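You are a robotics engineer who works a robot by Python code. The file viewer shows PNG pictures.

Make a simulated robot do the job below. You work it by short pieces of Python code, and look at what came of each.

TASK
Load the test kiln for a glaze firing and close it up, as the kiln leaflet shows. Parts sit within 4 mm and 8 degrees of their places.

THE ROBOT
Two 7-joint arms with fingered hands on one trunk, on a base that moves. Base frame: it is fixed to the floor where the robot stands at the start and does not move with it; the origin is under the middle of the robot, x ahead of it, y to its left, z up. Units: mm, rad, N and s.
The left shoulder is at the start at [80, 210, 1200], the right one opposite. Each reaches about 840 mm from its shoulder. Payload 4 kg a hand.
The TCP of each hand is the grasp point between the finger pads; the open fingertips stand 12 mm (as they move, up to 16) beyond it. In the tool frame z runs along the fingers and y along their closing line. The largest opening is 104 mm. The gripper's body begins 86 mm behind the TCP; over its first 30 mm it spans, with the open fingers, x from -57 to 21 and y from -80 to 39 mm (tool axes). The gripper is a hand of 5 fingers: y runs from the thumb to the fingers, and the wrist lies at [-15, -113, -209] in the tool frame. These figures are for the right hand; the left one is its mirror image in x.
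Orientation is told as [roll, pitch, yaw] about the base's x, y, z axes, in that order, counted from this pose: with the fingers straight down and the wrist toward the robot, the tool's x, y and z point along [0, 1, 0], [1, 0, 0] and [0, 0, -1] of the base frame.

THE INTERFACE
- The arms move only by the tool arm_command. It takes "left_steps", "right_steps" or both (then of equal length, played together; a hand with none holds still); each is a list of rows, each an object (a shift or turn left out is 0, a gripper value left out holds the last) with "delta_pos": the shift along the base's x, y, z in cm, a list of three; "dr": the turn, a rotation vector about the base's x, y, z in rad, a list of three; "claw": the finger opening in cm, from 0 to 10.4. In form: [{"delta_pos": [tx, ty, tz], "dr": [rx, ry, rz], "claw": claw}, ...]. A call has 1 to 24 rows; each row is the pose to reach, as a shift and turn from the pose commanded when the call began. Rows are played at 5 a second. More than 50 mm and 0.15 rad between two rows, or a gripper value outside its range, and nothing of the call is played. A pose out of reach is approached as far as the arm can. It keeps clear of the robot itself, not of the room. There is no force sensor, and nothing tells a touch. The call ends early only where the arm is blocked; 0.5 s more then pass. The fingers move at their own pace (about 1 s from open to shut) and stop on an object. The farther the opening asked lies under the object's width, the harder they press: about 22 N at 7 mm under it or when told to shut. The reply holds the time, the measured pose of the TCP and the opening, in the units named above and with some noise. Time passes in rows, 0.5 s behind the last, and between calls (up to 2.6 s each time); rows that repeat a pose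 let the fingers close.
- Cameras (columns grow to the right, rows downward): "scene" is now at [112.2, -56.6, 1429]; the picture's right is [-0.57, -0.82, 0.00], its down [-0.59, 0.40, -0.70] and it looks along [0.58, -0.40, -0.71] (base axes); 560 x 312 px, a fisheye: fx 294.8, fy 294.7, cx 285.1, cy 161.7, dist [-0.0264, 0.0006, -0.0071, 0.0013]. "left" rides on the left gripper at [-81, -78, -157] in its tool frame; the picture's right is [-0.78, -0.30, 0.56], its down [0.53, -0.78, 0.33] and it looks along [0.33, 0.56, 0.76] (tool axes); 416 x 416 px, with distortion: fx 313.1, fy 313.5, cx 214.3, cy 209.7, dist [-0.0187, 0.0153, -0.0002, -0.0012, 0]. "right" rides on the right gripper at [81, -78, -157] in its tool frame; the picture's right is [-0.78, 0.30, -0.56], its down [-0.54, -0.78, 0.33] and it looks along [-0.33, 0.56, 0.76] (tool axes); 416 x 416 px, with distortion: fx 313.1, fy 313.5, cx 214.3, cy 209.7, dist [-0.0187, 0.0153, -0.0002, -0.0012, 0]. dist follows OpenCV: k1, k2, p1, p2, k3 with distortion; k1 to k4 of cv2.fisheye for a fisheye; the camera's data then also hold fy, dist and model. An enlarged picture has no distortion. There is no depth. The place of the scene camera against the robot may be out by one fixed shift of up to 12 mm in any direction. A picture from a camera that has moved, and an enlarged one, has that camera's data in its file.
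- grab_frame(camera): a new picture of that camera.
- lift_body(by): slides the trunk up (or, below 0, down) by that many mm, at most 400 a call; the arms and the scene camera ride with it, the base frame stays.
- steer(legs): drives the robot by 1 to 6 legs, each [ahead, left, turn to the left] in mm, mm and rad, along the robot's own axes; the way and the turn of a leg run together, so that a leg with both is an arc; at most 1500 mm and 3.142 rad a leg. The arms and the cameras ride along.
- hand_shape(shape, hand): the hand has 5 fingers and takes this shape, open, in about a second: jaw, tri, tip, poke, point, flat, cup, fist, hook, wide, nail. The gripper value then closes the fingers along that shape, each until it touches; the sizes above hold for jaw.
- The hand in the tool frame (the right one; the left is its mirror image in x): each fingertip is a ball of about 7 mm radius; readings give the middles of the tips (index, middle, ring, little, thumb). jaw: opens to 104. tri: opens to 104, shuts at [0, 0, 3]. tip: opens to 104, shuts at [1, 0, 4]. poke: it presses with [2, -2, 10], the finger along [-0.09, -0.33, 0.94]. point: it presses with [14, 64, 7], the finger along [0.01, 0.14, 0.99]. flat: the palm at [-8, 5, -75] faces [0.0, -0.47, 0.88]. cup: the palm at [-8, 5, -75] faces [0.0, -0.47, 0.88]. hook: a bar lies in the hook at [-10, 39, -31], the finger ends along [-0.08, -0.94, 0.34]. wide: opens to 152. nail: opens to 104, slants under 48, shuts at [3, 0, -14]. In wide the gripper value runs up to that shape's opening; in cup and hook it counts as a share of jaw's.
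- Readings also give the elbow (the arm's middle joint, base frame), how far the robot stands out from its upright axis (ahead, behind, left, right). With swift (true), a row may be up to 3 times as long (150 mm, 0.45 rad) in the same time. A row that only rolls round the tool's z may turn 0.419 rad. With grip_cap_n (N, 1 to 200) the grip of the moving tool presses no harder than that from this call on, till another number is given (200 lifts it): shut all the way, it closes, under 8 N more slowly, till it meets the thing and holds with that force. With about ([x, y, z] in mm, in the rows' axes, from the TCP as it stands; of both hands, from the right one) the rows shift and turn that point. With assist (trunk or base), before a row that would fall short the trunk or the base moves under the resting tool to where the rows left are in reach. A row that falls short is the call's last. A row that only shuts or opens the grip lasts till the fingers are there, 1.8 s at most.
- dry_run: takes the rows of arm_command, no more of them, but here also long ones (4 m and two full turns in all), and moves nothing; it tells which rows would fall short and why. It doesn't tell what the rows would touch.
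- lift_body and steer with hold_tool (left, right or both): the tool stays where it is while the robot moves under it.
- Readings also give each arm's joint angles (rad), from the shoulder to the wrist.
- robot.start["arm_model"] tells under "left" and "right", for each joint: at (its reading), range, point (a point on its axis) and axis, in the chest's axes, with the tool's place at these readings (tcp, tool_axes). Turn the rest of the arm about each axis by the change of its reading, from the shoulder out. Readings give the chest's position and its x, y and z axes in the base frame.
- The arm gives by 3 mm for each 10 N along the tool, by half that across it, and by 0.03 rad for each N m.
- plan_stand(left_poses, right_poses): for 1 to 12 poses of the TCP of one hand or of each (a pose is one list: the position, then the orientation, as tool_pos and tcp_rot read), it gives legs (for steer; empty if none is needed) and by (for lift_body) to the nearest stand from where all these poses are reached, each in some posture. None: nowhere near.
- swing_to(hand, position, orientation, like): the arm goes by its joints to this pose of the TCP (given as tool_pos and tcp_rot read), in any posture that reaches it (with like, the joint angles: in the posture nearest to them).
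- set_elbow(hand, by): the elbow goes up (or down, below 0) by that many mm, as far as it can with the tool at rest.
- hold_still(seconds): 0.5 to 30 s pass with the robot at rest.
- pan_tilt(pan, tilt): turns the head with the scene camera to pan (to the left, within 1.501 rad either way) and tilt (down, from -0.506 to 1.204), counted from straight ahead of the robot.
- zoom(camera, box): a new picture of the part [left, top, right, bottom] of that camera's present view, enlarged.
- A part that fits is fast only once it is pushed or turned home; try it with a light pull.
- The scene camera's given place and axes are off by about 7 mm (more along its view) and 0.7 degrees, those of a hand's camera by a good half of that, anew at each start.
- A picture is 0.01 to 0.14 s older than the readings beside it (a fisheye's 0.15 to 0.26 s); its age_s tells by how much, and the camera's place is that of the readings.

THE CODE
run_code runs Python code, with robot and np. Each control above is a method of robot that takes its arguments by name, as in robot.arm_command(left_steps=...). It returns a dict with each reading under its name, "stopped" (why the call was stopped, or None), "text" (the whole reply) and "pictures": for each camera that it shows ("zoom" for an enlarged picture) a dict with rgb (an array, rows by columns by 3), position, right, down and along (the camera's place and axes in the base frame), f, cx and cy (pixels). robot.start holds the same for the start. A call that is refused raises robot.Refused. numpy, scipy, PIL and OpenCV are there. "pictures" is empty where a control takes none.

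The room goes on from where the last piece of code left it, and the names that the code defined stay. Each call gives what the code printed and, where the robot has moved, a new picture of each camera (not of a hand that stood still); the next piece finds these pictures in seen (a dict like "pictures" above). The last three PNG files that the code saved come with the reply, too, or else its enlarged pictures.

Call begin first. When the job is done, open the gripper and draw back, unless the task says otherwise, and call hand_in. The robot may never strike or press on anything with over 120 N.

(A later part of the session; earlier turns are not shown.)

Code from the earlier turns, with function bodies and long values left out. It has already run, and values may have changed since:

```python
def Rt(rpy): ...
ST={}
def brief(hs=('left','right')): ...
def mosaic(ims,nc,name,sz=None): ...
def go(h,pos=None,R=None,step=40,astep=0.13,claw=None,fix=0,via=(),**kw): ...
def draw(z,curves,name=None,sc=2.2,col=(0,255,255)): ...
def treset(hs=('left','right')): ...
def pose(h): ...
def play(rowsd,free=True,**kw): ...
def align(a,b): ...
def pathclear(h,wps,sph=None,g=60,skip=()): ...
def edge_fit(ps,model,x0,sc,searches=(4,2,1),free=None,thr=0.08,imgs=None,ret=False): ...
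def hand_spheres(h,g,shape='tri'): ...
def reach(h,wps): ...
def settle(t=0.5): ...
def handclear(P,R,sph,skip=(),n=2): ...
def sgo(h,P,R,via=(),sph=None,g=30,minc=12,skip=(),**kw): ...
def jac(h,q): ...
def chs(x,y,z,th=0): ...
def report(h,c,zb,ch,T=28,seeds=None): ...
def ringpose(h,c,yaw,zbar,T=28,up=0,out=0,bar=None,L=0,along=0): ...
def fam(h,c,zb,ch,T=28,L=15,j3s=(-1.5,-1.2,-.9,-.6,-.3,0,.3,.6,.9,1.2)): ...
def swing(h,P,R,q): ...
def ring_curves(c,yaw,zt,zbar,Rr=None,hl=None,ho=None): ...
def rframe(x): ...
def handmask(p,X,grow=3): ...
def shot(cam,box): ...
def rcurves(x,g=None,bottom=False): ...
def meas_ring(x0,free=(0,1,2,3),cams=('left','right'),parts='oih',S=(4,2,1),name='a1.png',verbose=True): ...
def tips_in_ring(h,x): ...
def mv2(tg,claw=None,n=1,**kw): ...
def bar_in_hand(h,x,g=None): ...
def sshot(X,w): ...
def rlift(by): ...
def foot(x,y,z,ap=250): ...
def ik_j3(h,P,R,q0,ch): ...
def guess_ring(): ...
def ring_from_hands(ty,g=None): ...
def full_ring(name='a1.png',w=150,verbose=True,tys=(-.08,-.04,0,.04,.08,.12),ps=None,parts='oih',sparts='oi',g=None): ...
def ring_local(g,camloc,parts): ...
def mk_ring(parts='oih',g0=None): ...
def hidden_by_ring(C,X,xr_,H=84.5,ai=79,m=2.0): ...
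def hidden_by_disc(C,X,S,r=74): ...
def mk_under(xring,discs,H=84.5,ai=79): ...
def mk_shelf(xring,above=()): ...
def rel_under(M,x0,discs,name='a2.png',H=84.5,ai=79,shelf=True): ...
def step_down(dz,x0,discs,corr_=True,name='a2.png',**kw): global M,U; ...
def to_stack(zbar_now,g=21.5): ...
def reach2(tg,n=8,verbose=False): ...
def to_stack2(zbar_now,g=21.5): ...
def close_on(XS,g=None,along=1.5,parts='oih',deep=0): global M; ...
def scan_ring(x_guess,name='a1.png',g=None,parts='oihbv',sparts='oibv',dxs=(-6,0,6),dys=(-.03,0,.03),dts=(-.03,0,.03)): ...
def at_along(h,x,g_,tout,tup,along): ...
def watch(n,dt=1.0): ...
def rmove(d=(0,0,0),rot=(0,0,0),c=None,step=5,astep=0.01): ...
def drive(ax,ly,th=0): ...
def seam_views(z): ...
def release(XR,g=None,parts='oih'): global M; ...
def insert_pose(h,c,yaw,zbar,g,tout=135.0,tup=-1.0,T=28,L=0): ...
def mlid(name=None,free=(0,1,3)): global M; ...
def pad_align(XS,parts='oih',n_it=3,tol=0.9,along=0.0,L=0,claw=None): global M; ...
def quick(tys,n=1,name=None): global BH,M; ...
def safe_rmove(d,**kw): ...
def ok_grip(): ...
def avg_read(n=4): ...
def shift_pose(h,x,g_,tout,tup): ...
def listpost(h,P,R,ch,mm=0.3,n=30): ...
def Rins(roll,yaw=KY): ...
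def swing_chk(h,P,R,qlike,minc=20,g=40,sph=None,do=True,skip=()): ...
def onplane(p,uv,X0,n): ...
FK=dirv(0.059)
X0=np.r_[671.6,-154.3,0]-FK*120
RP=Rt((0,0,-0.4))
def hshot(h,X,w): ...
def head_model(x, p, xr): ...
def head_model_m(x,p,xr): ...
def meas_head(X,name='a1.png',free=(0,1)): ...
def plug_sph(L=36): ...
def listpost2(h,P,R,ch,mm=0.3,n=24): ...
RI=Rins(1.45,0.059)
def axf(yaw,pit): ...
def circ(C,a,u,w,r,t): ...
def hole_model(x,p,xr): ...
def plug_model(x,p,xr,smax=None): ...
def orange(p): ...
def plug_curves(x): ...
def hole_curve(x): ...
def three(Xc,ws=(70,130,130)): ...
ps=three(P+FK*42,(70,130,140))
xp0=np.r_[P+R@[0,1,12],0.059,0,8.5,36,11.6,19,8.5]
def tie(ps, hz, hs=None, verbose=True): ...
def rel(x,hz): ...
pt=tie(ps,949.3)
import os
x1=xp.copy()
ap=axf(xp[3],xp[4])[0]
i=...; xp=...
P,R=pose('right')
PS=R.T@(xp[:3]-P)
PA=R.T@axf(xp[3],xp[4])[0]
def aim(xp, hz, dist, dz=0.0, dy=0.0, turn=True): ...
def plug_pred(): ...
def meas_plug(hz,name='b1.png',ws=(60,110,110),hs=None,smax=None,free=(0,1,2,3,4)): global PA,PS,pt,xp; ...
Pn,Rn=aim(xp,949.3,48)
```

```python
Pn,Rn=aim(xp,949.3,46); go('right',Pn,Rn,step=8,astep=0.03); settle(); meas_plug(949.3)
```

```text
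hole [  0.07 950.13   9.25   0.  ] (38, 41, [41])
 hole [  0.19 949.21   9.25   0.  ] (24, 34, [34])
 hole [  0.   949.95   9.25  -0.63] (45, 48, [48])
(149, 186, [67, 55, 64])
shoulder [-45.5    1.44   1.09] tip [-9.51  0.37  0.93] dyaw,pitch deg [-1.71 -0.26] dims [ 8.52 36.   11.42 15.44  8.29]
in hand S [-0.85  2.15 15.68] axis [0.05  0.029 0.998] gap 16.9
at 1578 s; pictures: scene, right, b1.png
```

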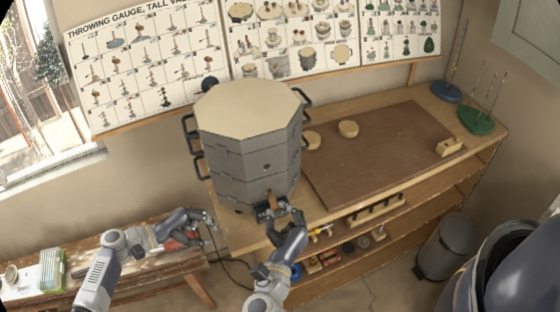

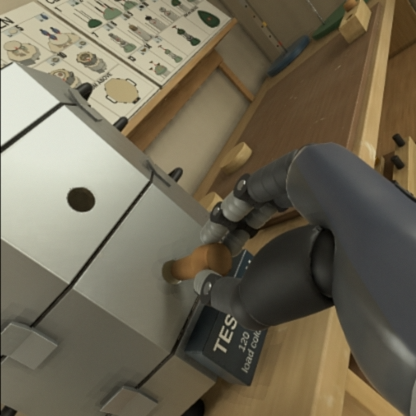

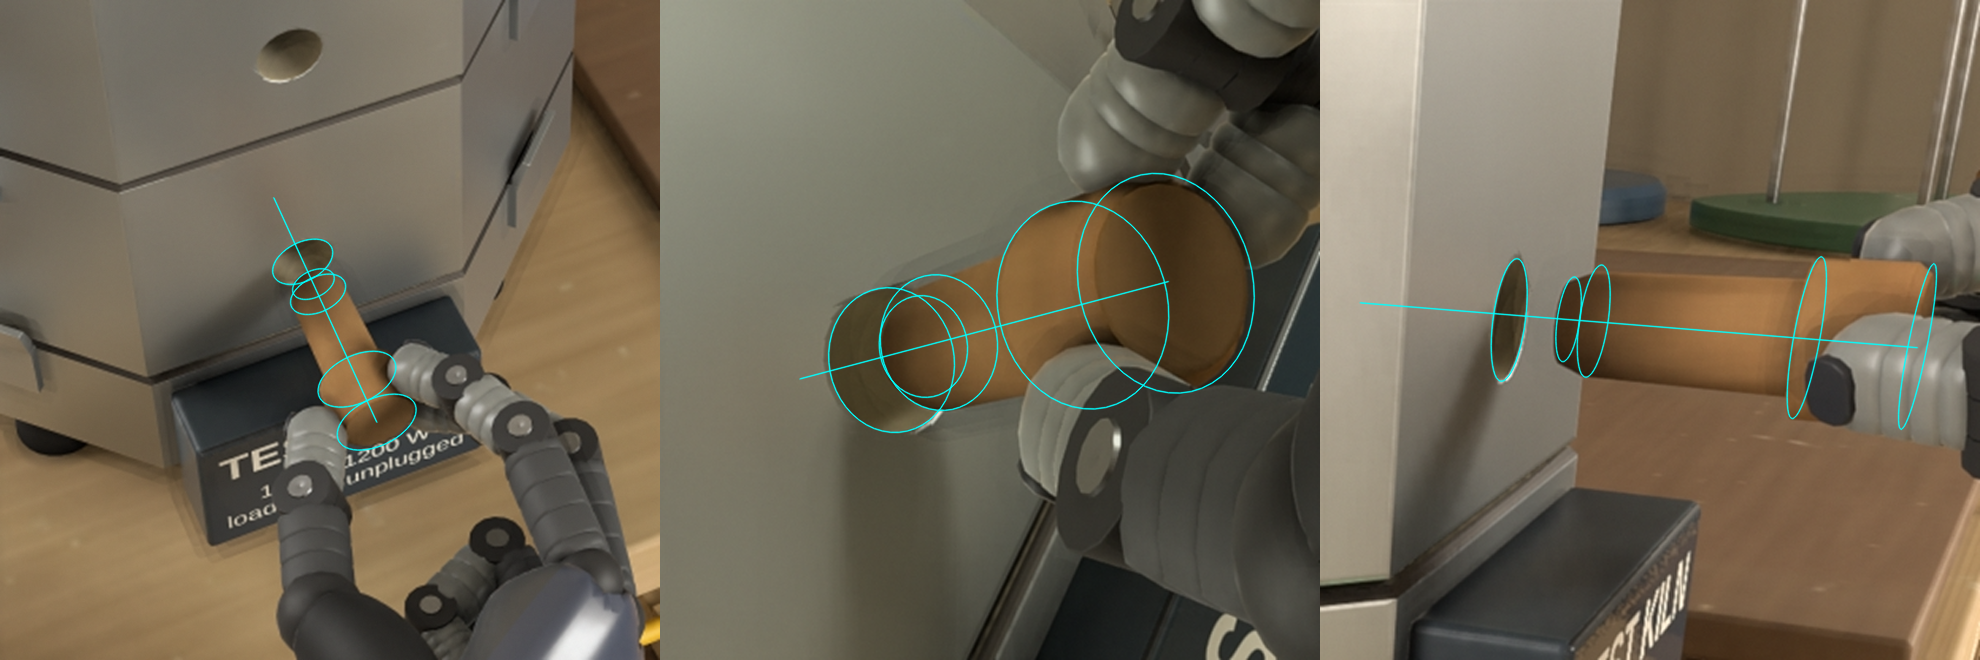

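```python
brief(('right',))
for sel in [(0,2),(0,1,2),(1,2)]:
    pp=[pt[k] for k in sel]
    x,i=edge_fit(pp,plug_model,xp,[1,1,1,.02,.02,1,1,1,1,1],(2,1,0.7),free=[0,1,2,3,4],thr=0.08,imgs=[orange(p) for p in pp]); print(sel,i); rel(x,949.3)
def meas2(hz,name='b1.png',ws=(55,110,100),hs=None,smax=None,free=(0,1,2,3,4)):
    global xp,PS,PA,pt,ps
    x0=plug_pred(); Xc=(x0[:3]+X0+[0,0,hz])/2; ps=three(Xc,ws); pt=tie(ps,hz,hs); x0=plug_pred(); pp=[pt[0],pt[2]]
    xp,i=edge_fit(pp,lambda x,p,xr:plug_model(x,p,xr,smax),x0,[1,1,1,.02,.02,1,1,1,1,1],(3,1.5,0.8),free=list(free),thr=0.08,imgs=[orange(p) for p in pp]); print(i); rel(xp,hz)
    P,R=pose('right'); PS=R.T@(xp[:3]-P); PA=R.T@axf(xp[3],xp[4])[0]; print('in hand S',PS.round(2),'axis',PA.round(3),'gap',ST['right_finger_gap'])
    mosaic([draw(p,plug_curves(xp)+[hole_curve([0,hz,9.25,0])],sc=660/p['rgb'].shape[0]) for p in pt],3,name)
meas2(949.3); meas2(949.3,'b2.png')
```

```text
right [490.6, -161.2, 951.8] [1.513, -0.117, -1.513] gap 16.9 q [0.869, -0.342, -1.162, 1.415, 1.014, 0.977, 0.234] elb [-4.7, -158.8, 1001.0]
t 1578.3 base [1.6, -18.9, -0.01] chest [2.8, -15.6, 1281.2] stopped None
(0, 2) (105, 127, [68, 59])
shoulder [-45.44   1.27   1.14] tip [-9.45  0.34  0.94] dyaw,pitch deg [-1.47 -0.31] dims [ 8.52 36.   11.42 15.44  8.29]
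(0, 1, 2) (146, 176, [63, 51, 62])
shoulder [-45.51   1.47   1.1 ] tip [-9.53  0.34  0.95] dyaw,pitch deg [-1.81 -0.24] dims [ 8.52 36.   11.42 15.44  8.29]
(1, 2) (96, 112, [51, 61])
shoulder [-45.57   1.56   1.13] tip [-9.59  0.41  1.  ] dyaw,pitch deg [-1.83 -0.21] dims [ 8.52 36.   11.42 15.44  8.29]
 hole [  0.07 950.13   9.25   0.  ] (33, 36, [36])
 hole [  0.11 949.15   9.25   0.  ] (29, 34, [34])
 hole [  0.   949.99   9.25  -0.62] (46, 48, [48])
(106, 131, [69, 62])
shoulder [-45.26   1.01   1.36] tip [-9.26  1.32  0.9 ] dyaw,pitch deg [ 0.49 -0.74] dims [ 8.52 36.   11.42 15.44  8.29]
in hand S [-0.59  2.57 15.93] axis [ 0.046 -0.011  0.999] gap 15.8
 hole [  0.04 950.16   9.25   0.  ] (37, 40, [40])
 hole [  0.12 949.18   9.25   0.  ] (30, 34, [34])
 hole [  0.   949.98   9.25  -0.6 ] (47, 48, [48])
(107, 126, [67, 59])
shoulder [-45.39   1.05   1.27] tip [-9.43  1.79 -0.18] dyaw,pitch deg [ 1.18 -2.31] dims [ 8.52 36.   11.42 15.44  8.29]
in hand S [-0.69  2.52 15.8 ] axis [ 0.02  -0.026  0.999] gap 18.1
at 1580 s; pictures: scene, b1.png, b2.png
```

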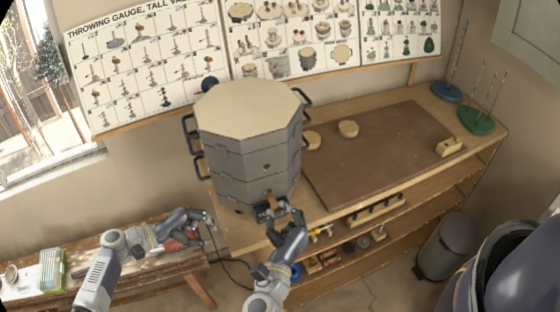

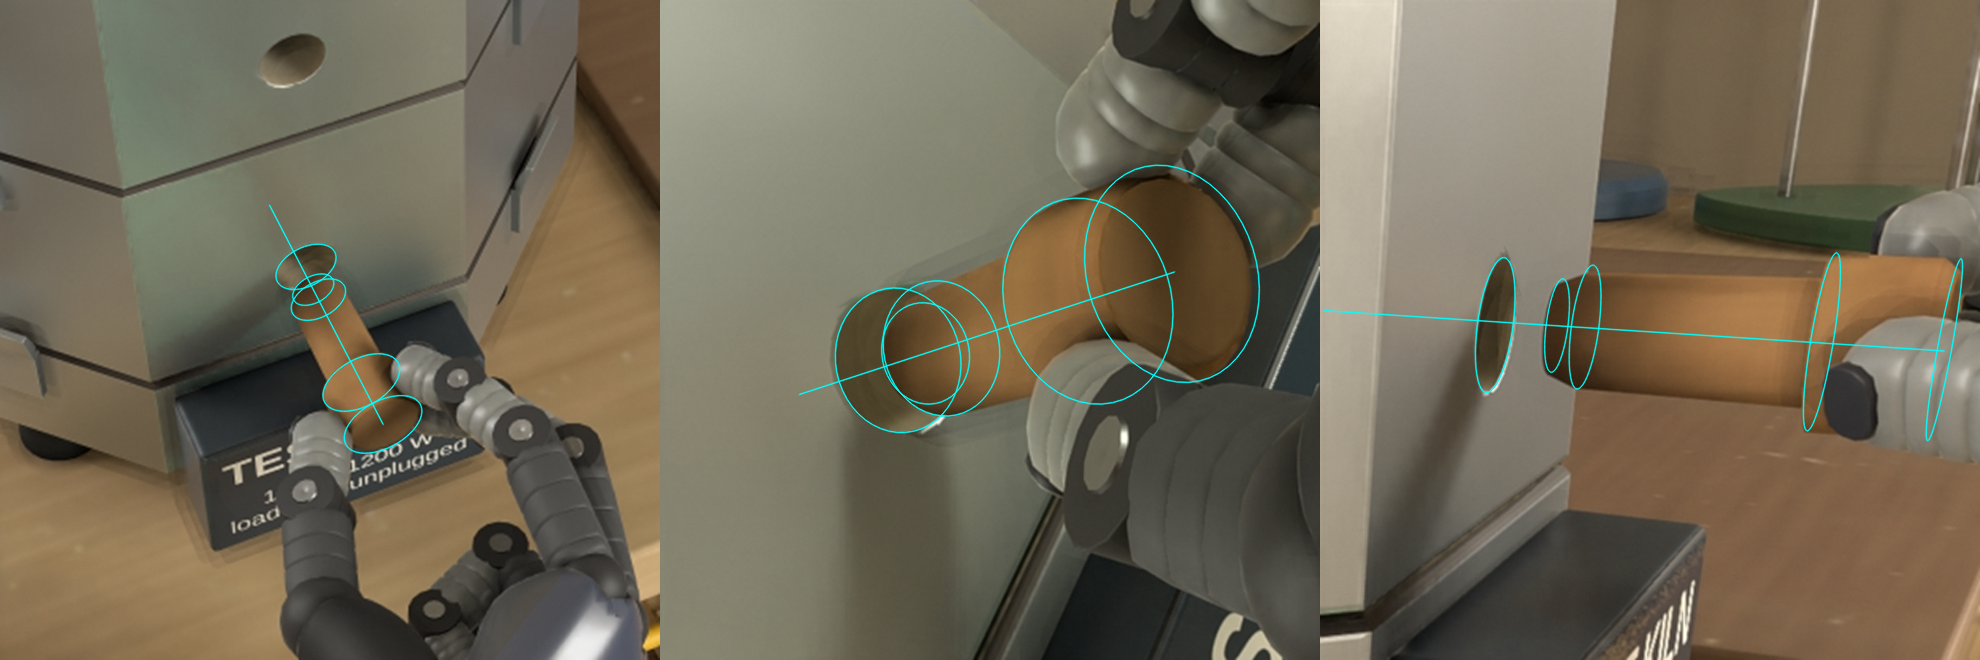

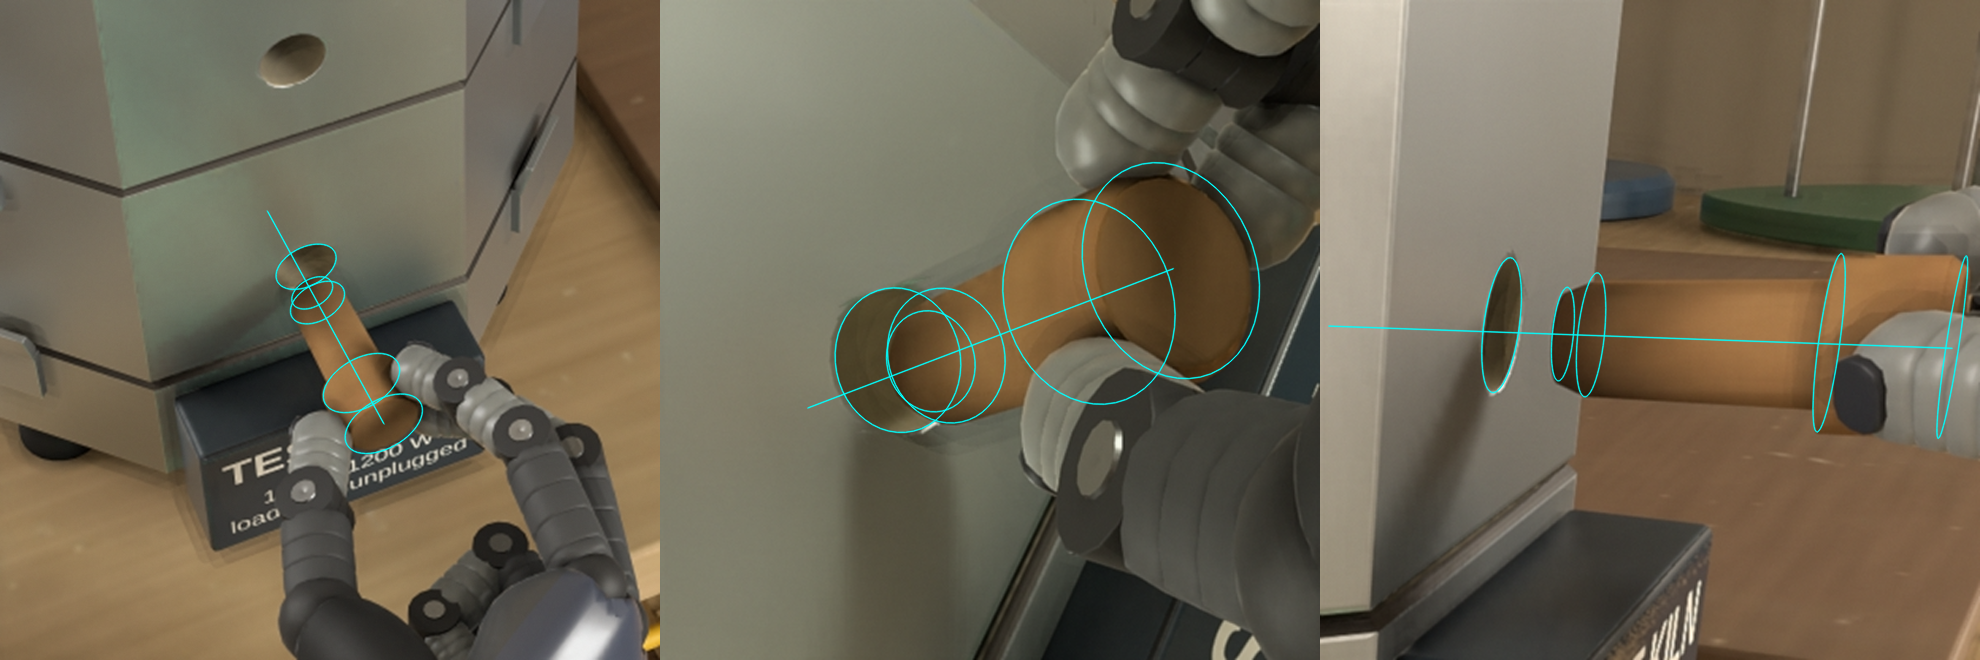

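```python
UK=axf(0.059,0)[1]; ZZ=np.array([0,0,1.])
P,R=pose('right'); d=-1.2*UK-0.7*ZZ
go('right',P+d+FK*20,R,via=[(P+d+FK*4,R)],step=4)
HS1=[np.array([0.05,950.14,9.25,0]),np.array([0.,949.0,9.25,0]),np.array([0,949.98,9.25,-0.61])]
x0=plug_pred(); meas2(949.3,hs=HS1,smax=20); brief(('right',))
```

```text
hole [  0.05 950.14   9.25   0.  ] None
 hole [  0.   949.     9.25   0.  ] None
 hole [  0.   949.98   9.25  -0.61] None
(83, 101, [55, 46])
shoulder [-23.96  -1.11  -0.38] tip [11.98 -1.8  -2.41] dyaw,pitch deg [-1.11 -3.23] dims [ 8.52 36.   11.42 15.44  8.29]
in hand S [-1.89  1.24 15.36] axis [-0.     0.012  1.   ] gap 17.4
right [512.9, -163.1, 951.8] [1.512, -0.117, -1.514] gap 17.4 q [1.04, -0.29, -1.339, 1.363, 1.061, 0.977, 0.215] elb [14.9, -158.5, 993.0]
t 1583.0 base [1.6, -18.9, -0.01] chest [2.9, -15.6, 1281.2] stopped None
at 1583 s; pictures: scene, right, b1.png
```

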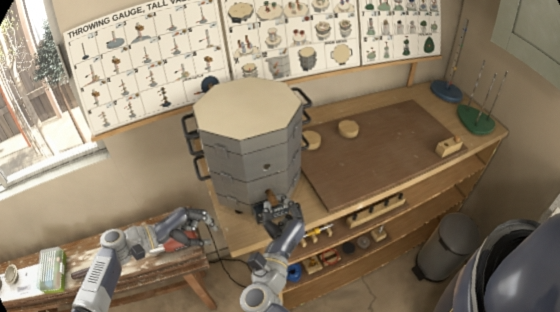

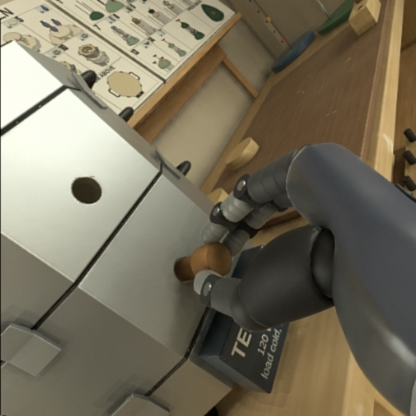

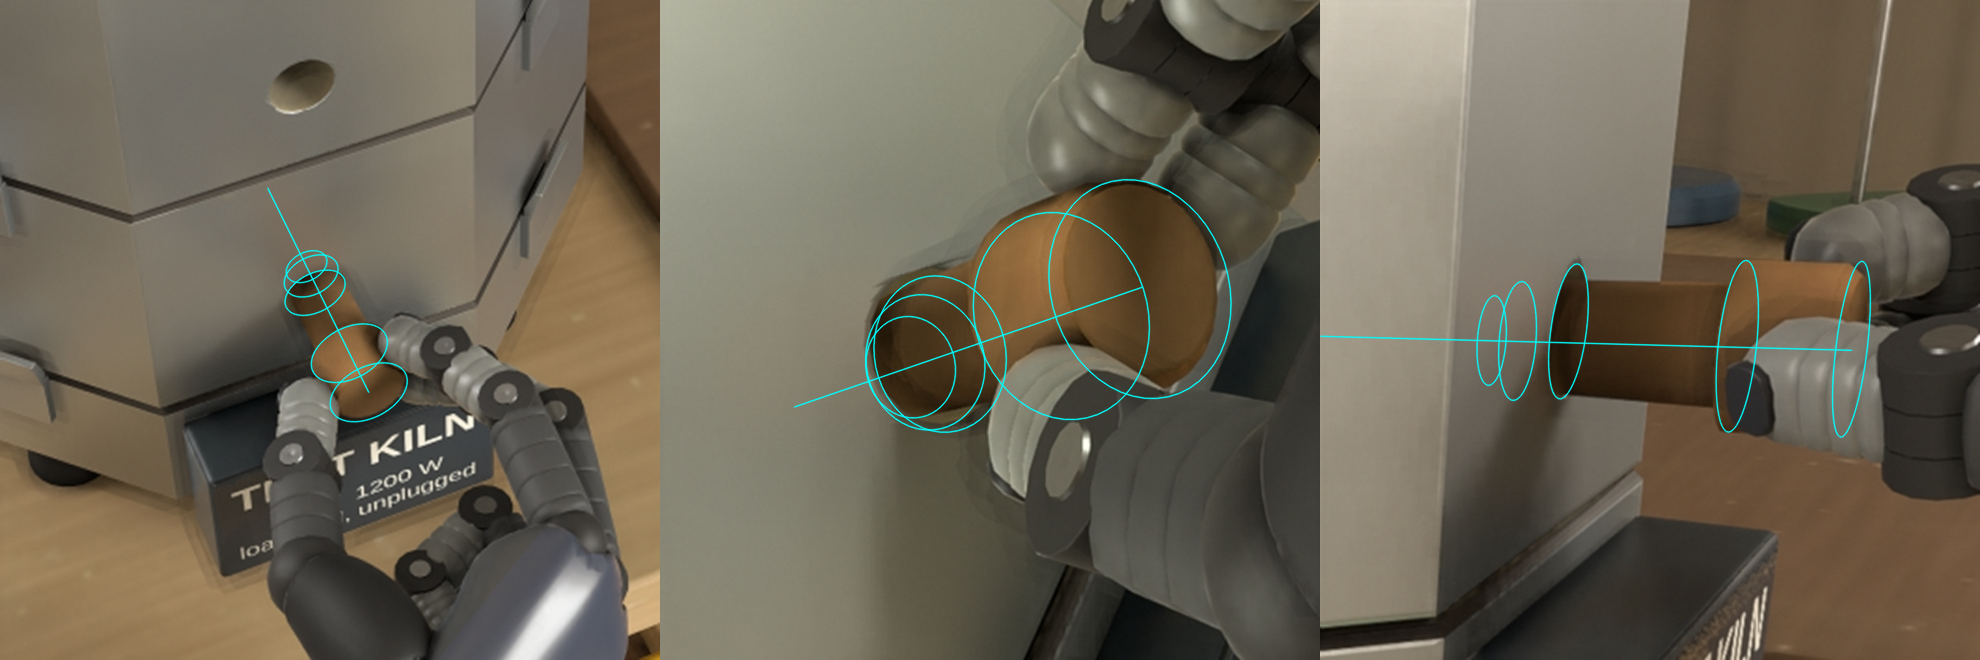

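```python
P,R=pose('right'); d=0.8*UK-0.2*ZZ
go('right',P+d+FK*17,R,via=[(P+d+FK*3,R)],step=3)
P,R=pose('right'); ps=three(X0+[0,0,949]-FK*12,(50,100,90)); brief(('right',))
mosaic(ps,3,'b1.png',660)
```

```text
right [529.5, -158.7, 950.0] [1.514, -0.117, -1.514] gap 17.4 q [1.237, -0.29, -1.511, 1.312, 1.045, 0.963, 0.218] elb [29.6, -150.6, 994.5]
t 1585.7 base [1.6, -18.9, -0.01] chest [2.8, -15.7, 1281.2] stopped None
at 1586 s; pictures: scene, right, b1.png
```

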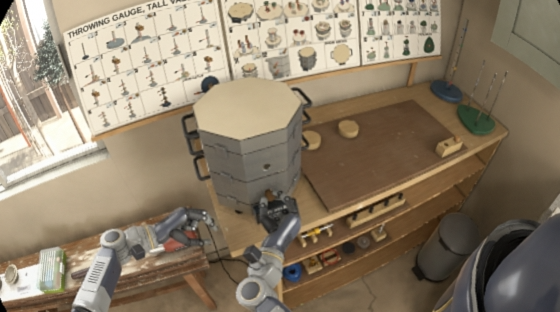

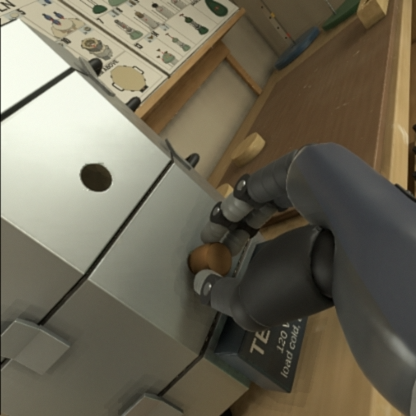

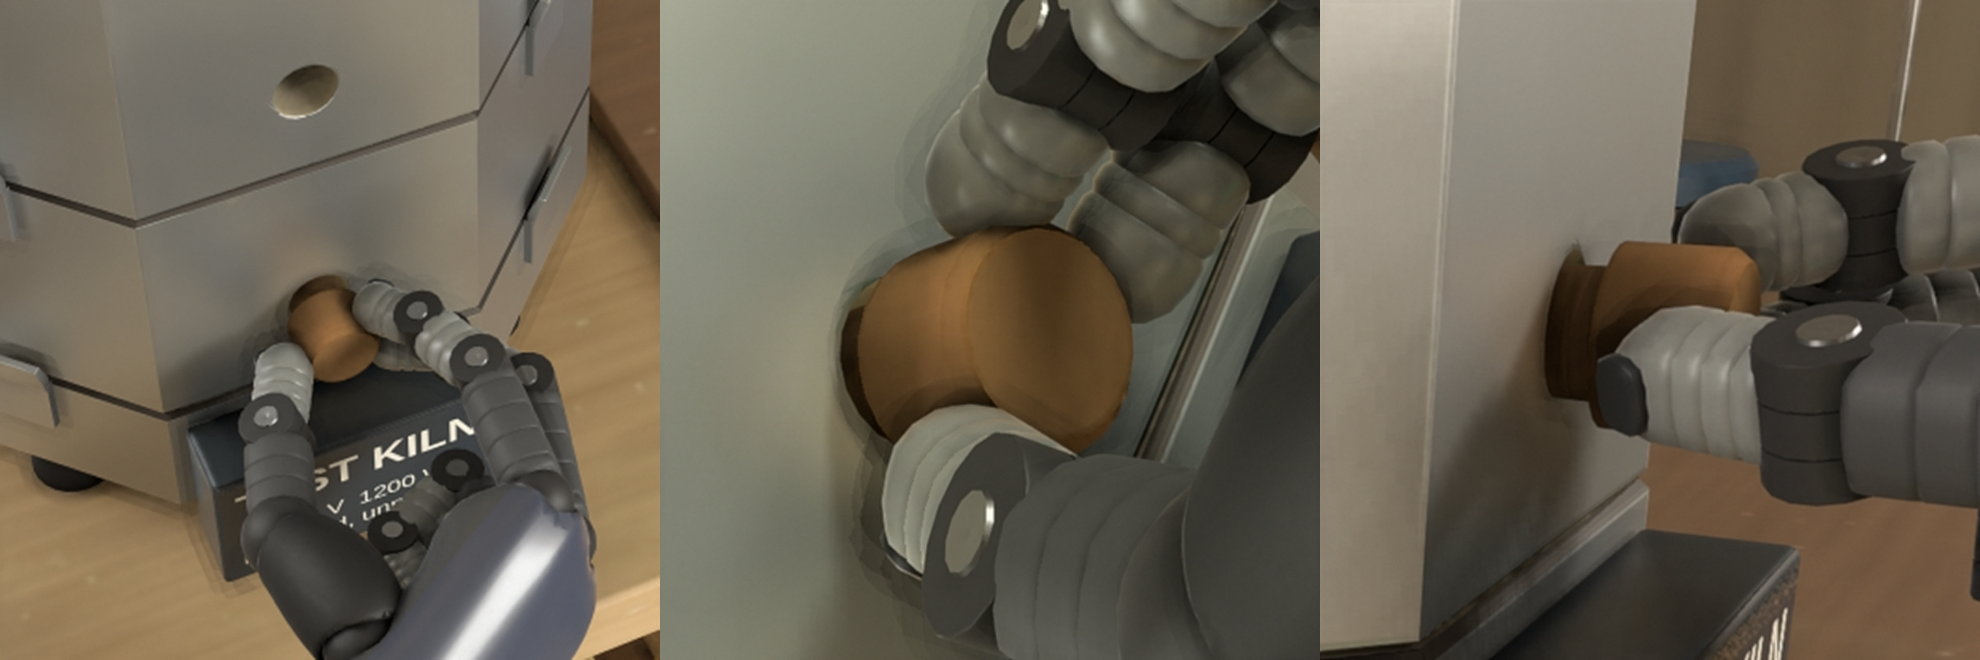

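```python
P,R=pose('right'); print(P, 'lateral of plug (pred)', ((P+R@PS-X0)@UK).round(1), (P+R@PS-X0)@FK, (P+R@PS)[2])
lat=(P+R@PS-X0)@UK
d=-0.7*lat*UK
go('right',P+d+FK*7,R,step=1.5)
P,R=pose('right'); ps=three(X0+[0,0,949]-FK*12,(50,100,90)); brief(('right',))
mosaic(ps,3,'b1.png',660)
```

```text
[ 529.12  -158.647  950.13 ] lateral of plug (pred) 2.5 -7.2589447635692865 947.5389721830801
right [536.2, -160.9, 949.4] [1.514, -0.118, -1.51] gap 18.9 q [1.297, -0.293, -1.548, 1.302, 1.035, 0.941, 0.222] elb [36.0, -147.2, 993.2]
t 1588.6 base [1.5, -18.9, -0.01] chest [2.7, -16.4, 1282.2] stopped None
at 1589 s; pictures: scene, right, b1.png
```

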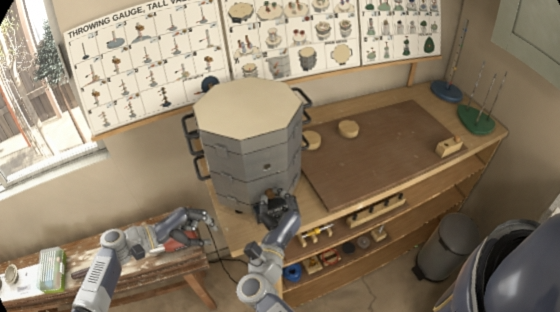

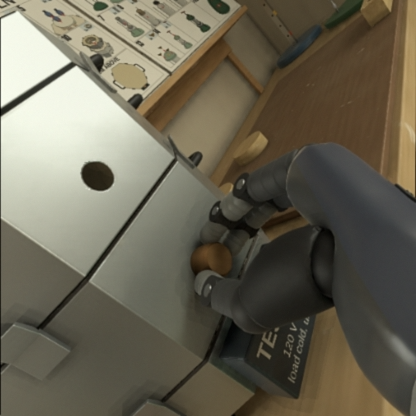

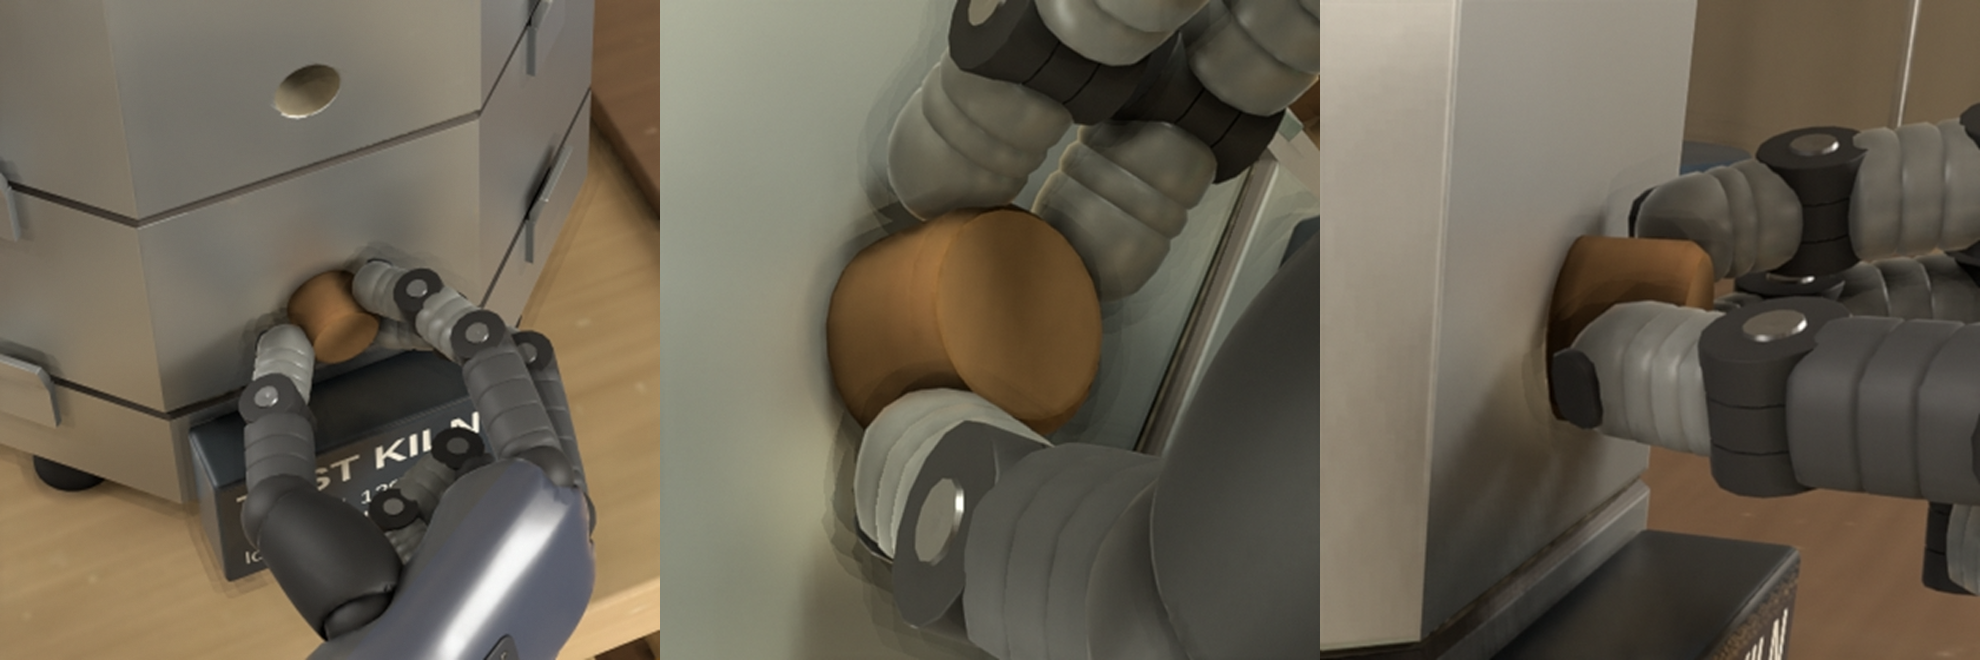

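```python
def headonly(x,p,xr):
    X,T,O,pol=plug_model(x,p,xr,20); k=np.r_[22:32,54:len(X)]; return X[k],T[k],O[k],pol[k]
def meas_seat(ps,hz,hs,name='b1.png',x0=None):
    pt=tie(ps,hz,hs,False); x0=np.r_[X0+[0,0,hz],0.059,0,xp[5:]] if x0 is None else x0
    x,i=edge_fit(pt,headonly,x0,[1,1,1,.02,.02,1,1,1,1,1],(3,1.5,0.8),free=[0,1,2],thr=0.08,imgs=[orange(p) for p in pt]); print(i); rel(x,hz)
    mosaic([draw(p,plug_curves(x)[:2],sc=660/p['rgb'].shape[0]) for p in pt],3,name); return x
x=meas_seat(ps,949.3,HS1)
settle()
```

```text
(35, 42, [10, 24, 8])
shoulder [-1.81  1.07  0.06] tip [34.19  1.07  0.06] dyaw,pitch deg [0. 0.] dims [ 8.52 36.   11.42 15.44  8.29]
at 1589 s; pictures: scene, b1.png
```

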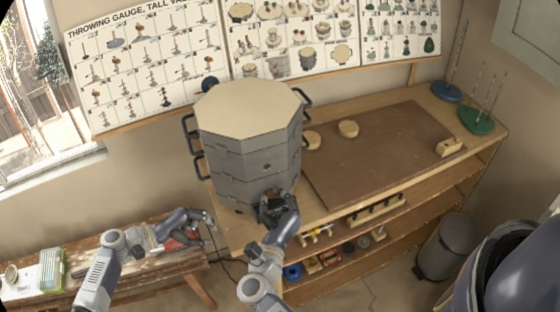

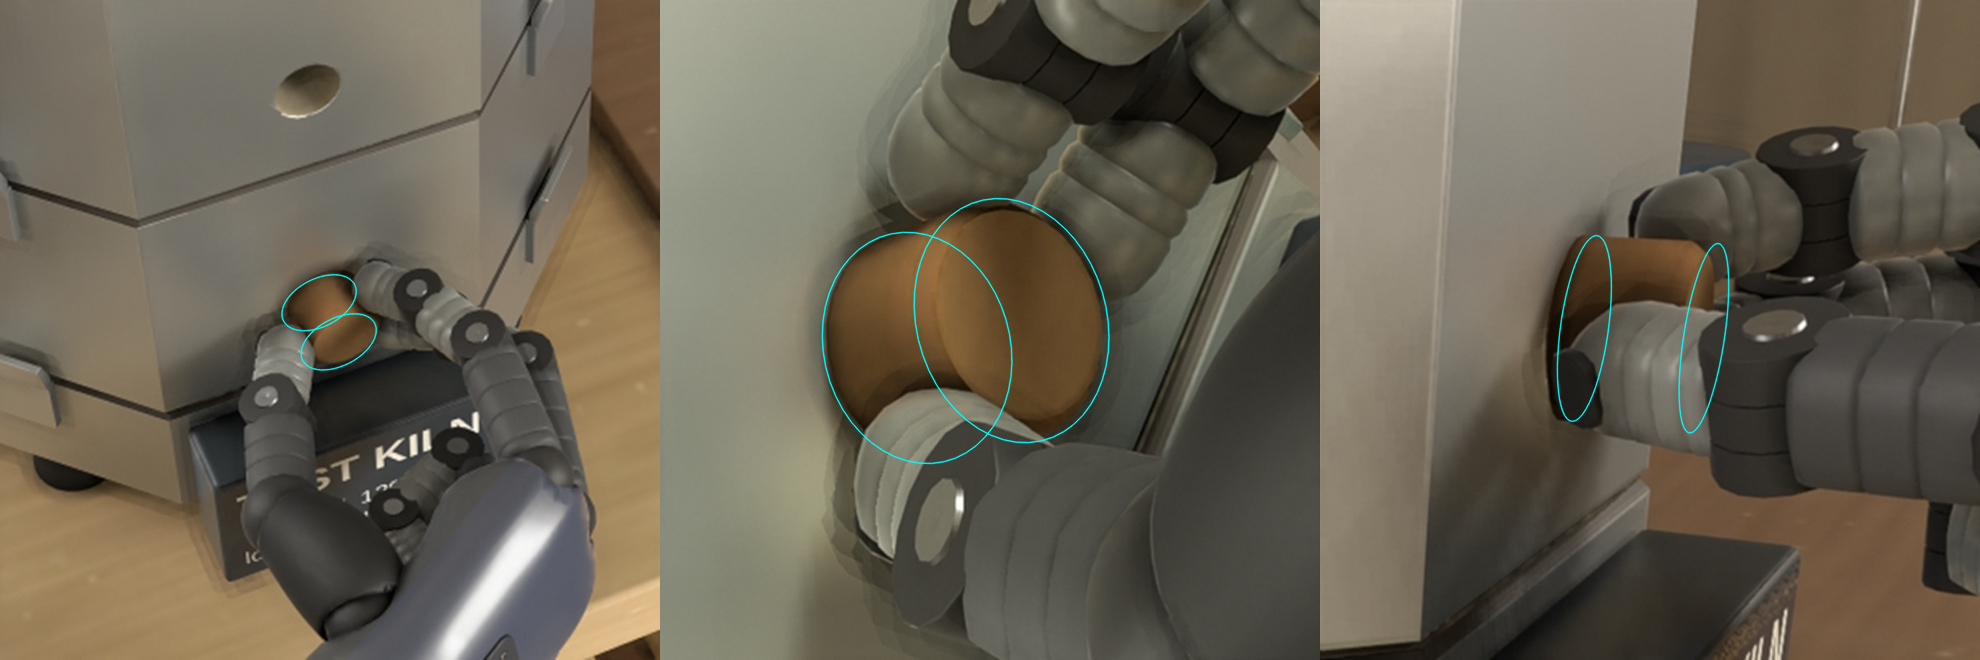

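```python
LB=[250,80,310,140]
a=shot('left',LB)
P,R=pose('right'); go('right',P+FK*2.0-0.5*UK,R,step=0.7); settle()
b=shot('left',LB); c=hshot('right',X0+[0,0,949]-FK*12,100); brief(('right',))
mosaic([a,b,c],3,'b1.png',660)
```

```text
right [536.0, -161.5, 949.4] [1.514, -0.118, -1.51] gap 17.9 q [1.314, -0.295, -1.56, 1.297, 1.03, 0.939, 0.225] elb [36.2, -147.4, 995.3]
t 1590.4 base [1.5, -18.9, -0.01] chest [2.6, -15.7, 1281.7] stopped None
at 1590 s; pictures: scene, b1.png
```

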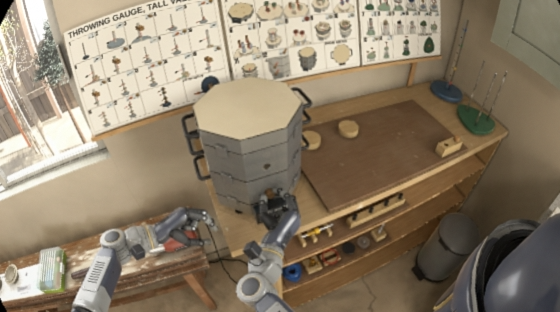

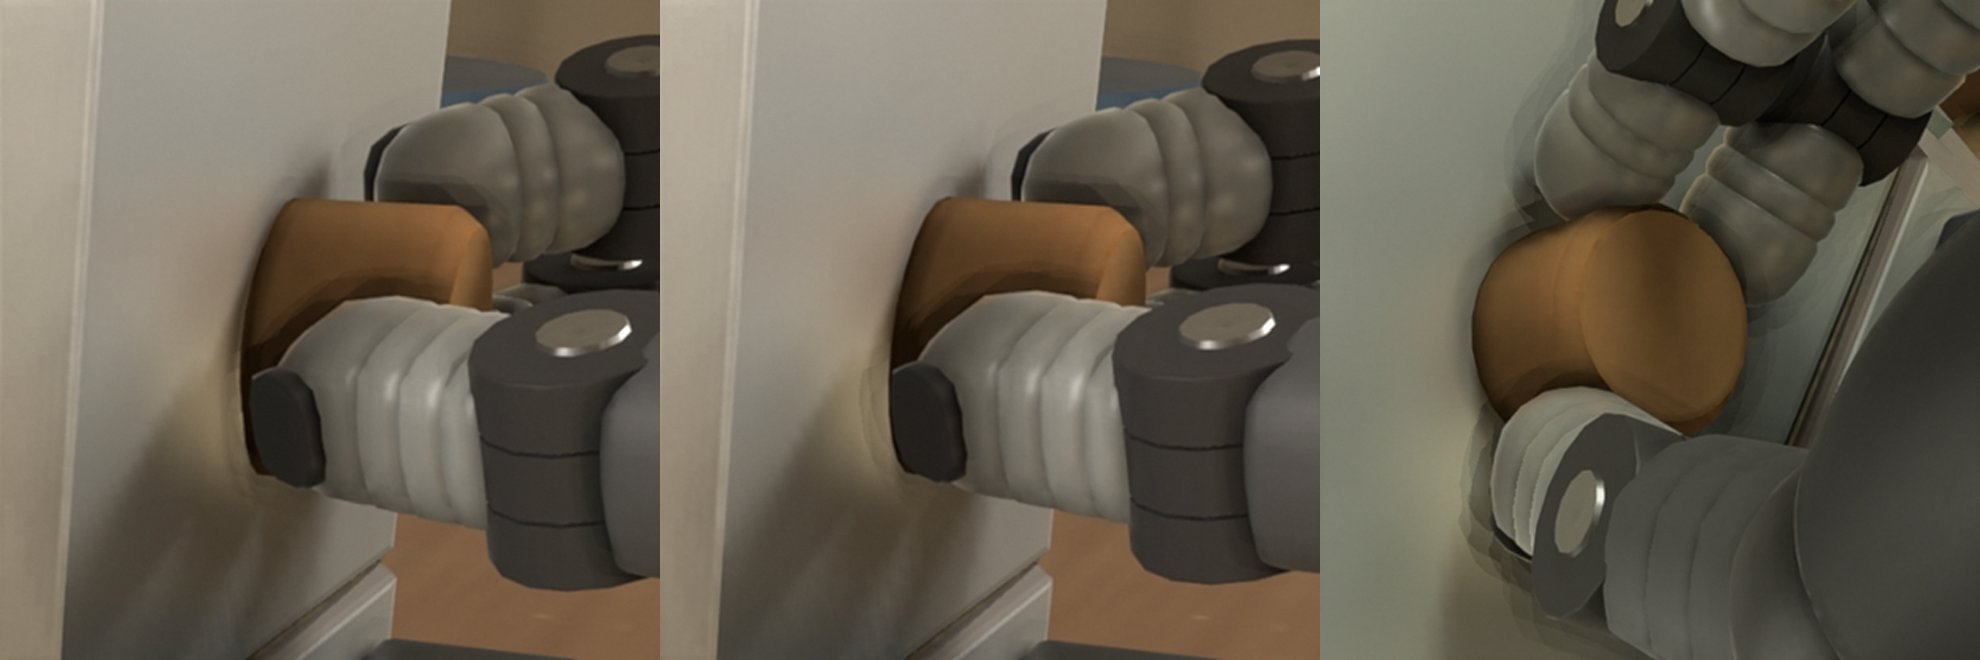

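```python
play({'right':[{'claw':2.6}]*3+[{'claw':3.4}]*3}); treset(('right',))
b=shot('left',LB)
P,R=pose('right'); go('right',P-FK*50,R,via=[(P-FK*18,R)],step=6); settle(); brief(('right',))
ps=three(X0+[0,0,949]-FK*8,(40,80,60)); 
mosaic([b]+ps,4,'b2.png',500)
x=meas_seat(ps,949.3,HS1)
```

```text
right [488.4, -165.4, 951.0] [1.512, -0.117, -1.513] gap 35.2 q [0.829, -0.339, -1.122, 1.424, 1.021, 0.977, 0.237] elb [-6.1, -162.0, 1000.6]
t 1595.8 base [1.6, -18.9, -0.01] chest [2.6, -17.8, 1281.4] stopped None
(94, 102, [34, 34, 34])
shoulder [-0.77 -0.85 -0.2 ] tip [35.23 -0.85 -0.2 ] dyaw,pitch deg [0. 0.] dims [ 8.52 36.   11.42 15.44  8.29]
at 1597 s; pictures: scene, right, b2.png, b1.png
```

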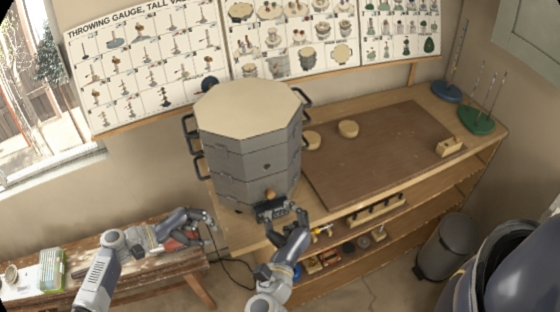

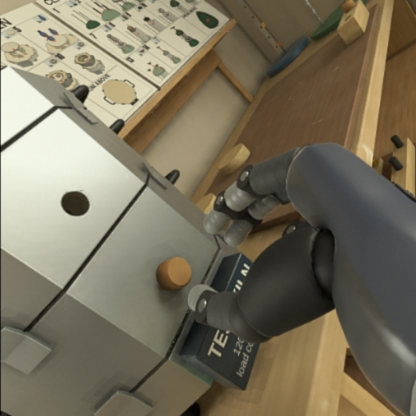

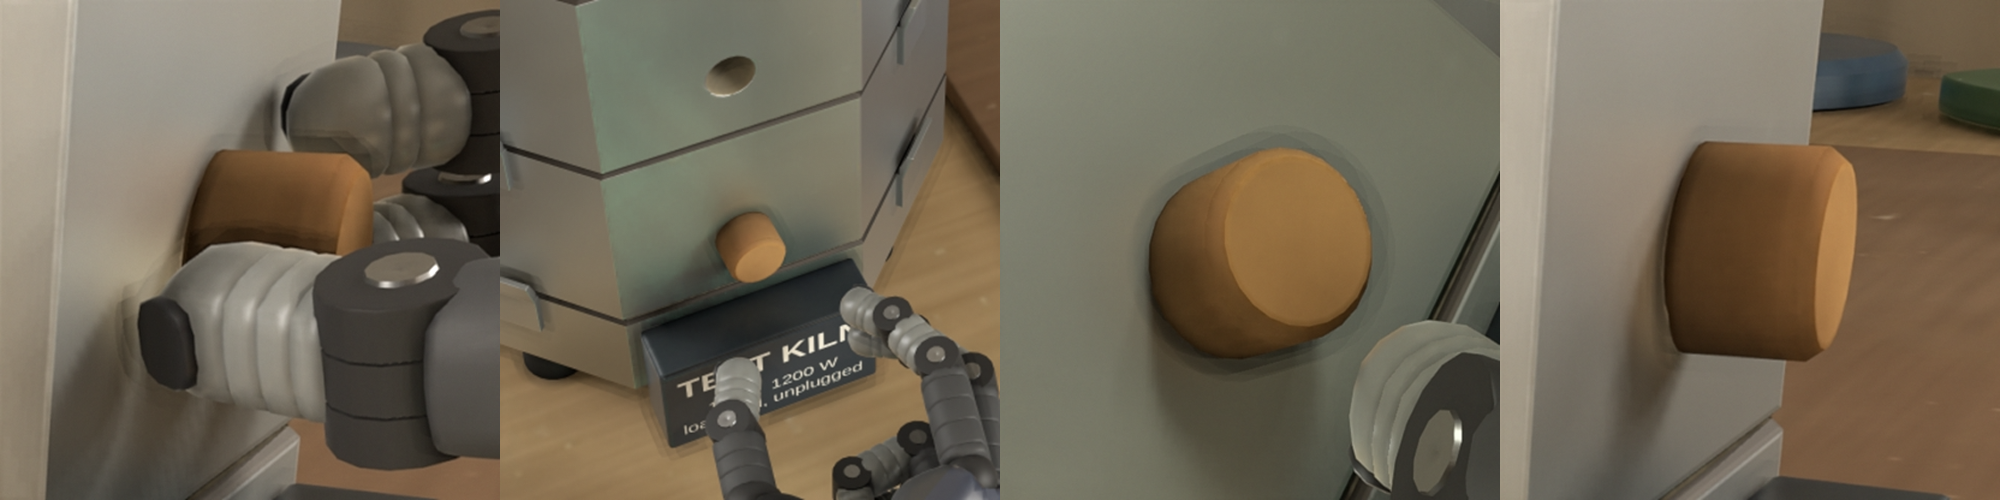

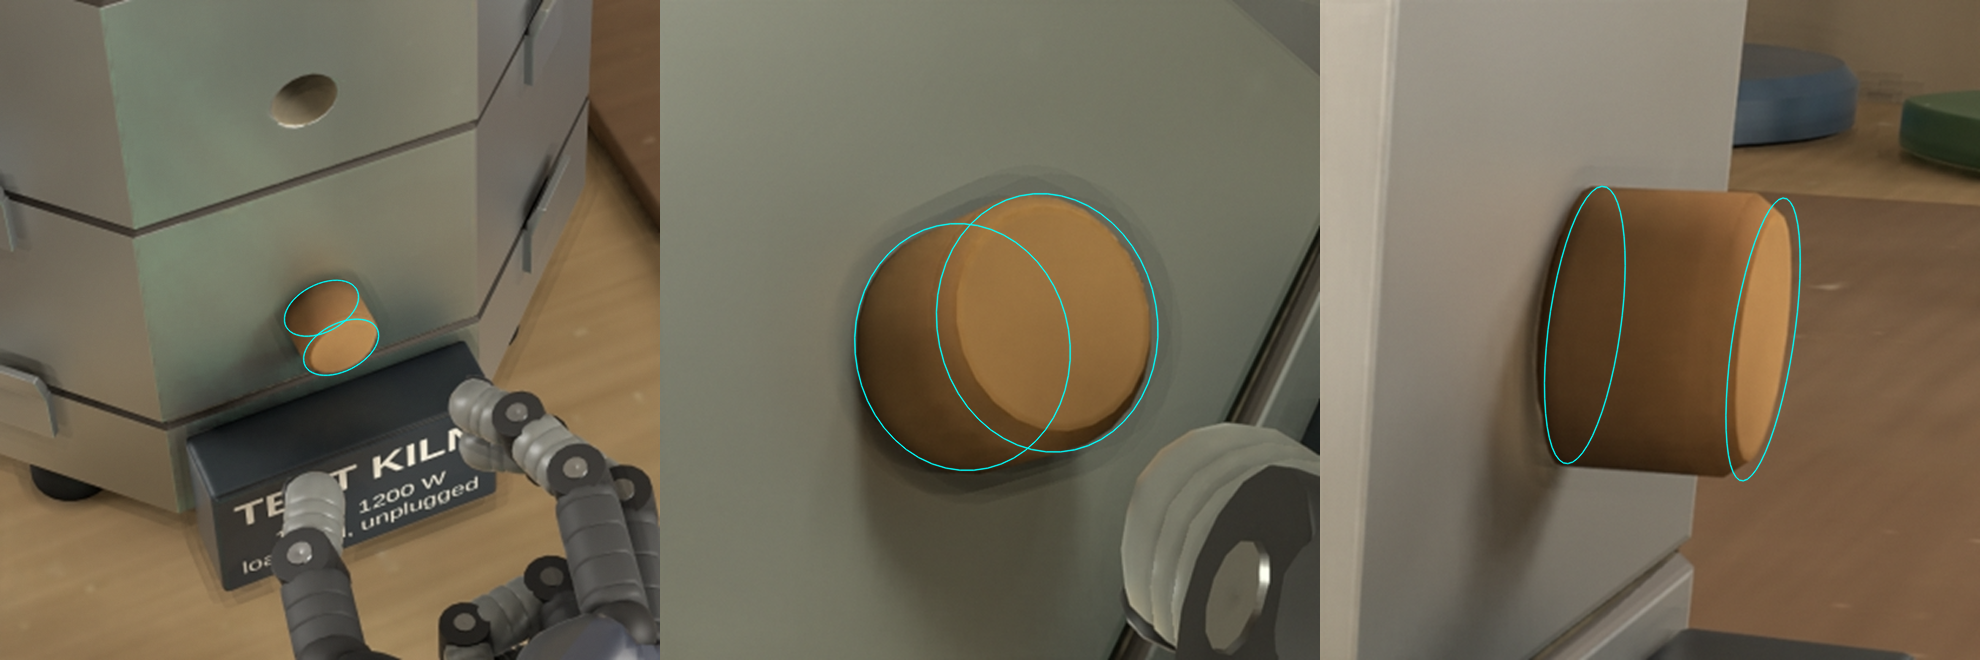

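```python
LVIEW=pose('left')
Pk=np.array([340,190,1000.]); Rk=Rt((0,-0.2,-0.32))
print(reach('left',[(Pk,Rk)]),pathclear('left',[(Pk,Rk)],g=21))
sgo('left',Pk,Rk,g=21,minc=35,step=25,astep=0.08)
P,R=pose('right')
sgo('right',np.array([470,-370,1000.]),RI,via=[(P-FK*20,R),(np.array([460,-260,985.]),RI)],g=35,minc=25,step=25)
rlift(60); brief()
b=ST['base'] if 'base' in ST else None; print(b, [k for k in ST if 'base' in k])
swing_chk('right',np.array([409,-360,1031.]),RP,[1.19,0.19,-0.84,2.1,0.1,-1.59,0.11],g=36,do=False)
```

```text
True (62.2, 'kiln')
left path (62.2, 'kiln') arm (453, 'ring1') elbow [-8.7, 465.0, 1203.1]
right path (46.8, 'box') arm (239, 'bench') elbow [-32.0, -177.9, 1005.6]
left [341.6, 191.2, 1059.6] [0.006, -0.201, -0.321] gap 20.9 q [1.857, 1.264, -2.161, 2.454, 0.436, -0.726, 0.656] elb [-9.0, 463.9, 1262.7]
right [469.6, -368.2, 1060.6] [1.573, -0.122, -1.509] gap 35.1 q [0.438, -0.344, -0.143, 1.726, 0.771, 0.377, 0.672] elb [-30.1, -176.9, 1065.1]
t 1604.1 base [1.5, -18.9, -0.01] chest [0.9, -18.3, 1340.9] stopped None
None []
right q1 [ 1.19  0.19 -0.84  2.09  0.1  -1.57  0.11] margin 0.43 elbow [  77. -274. 1045.] worst (50, 'ring1')
at 1604 s; pictures: scene, right, left
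```

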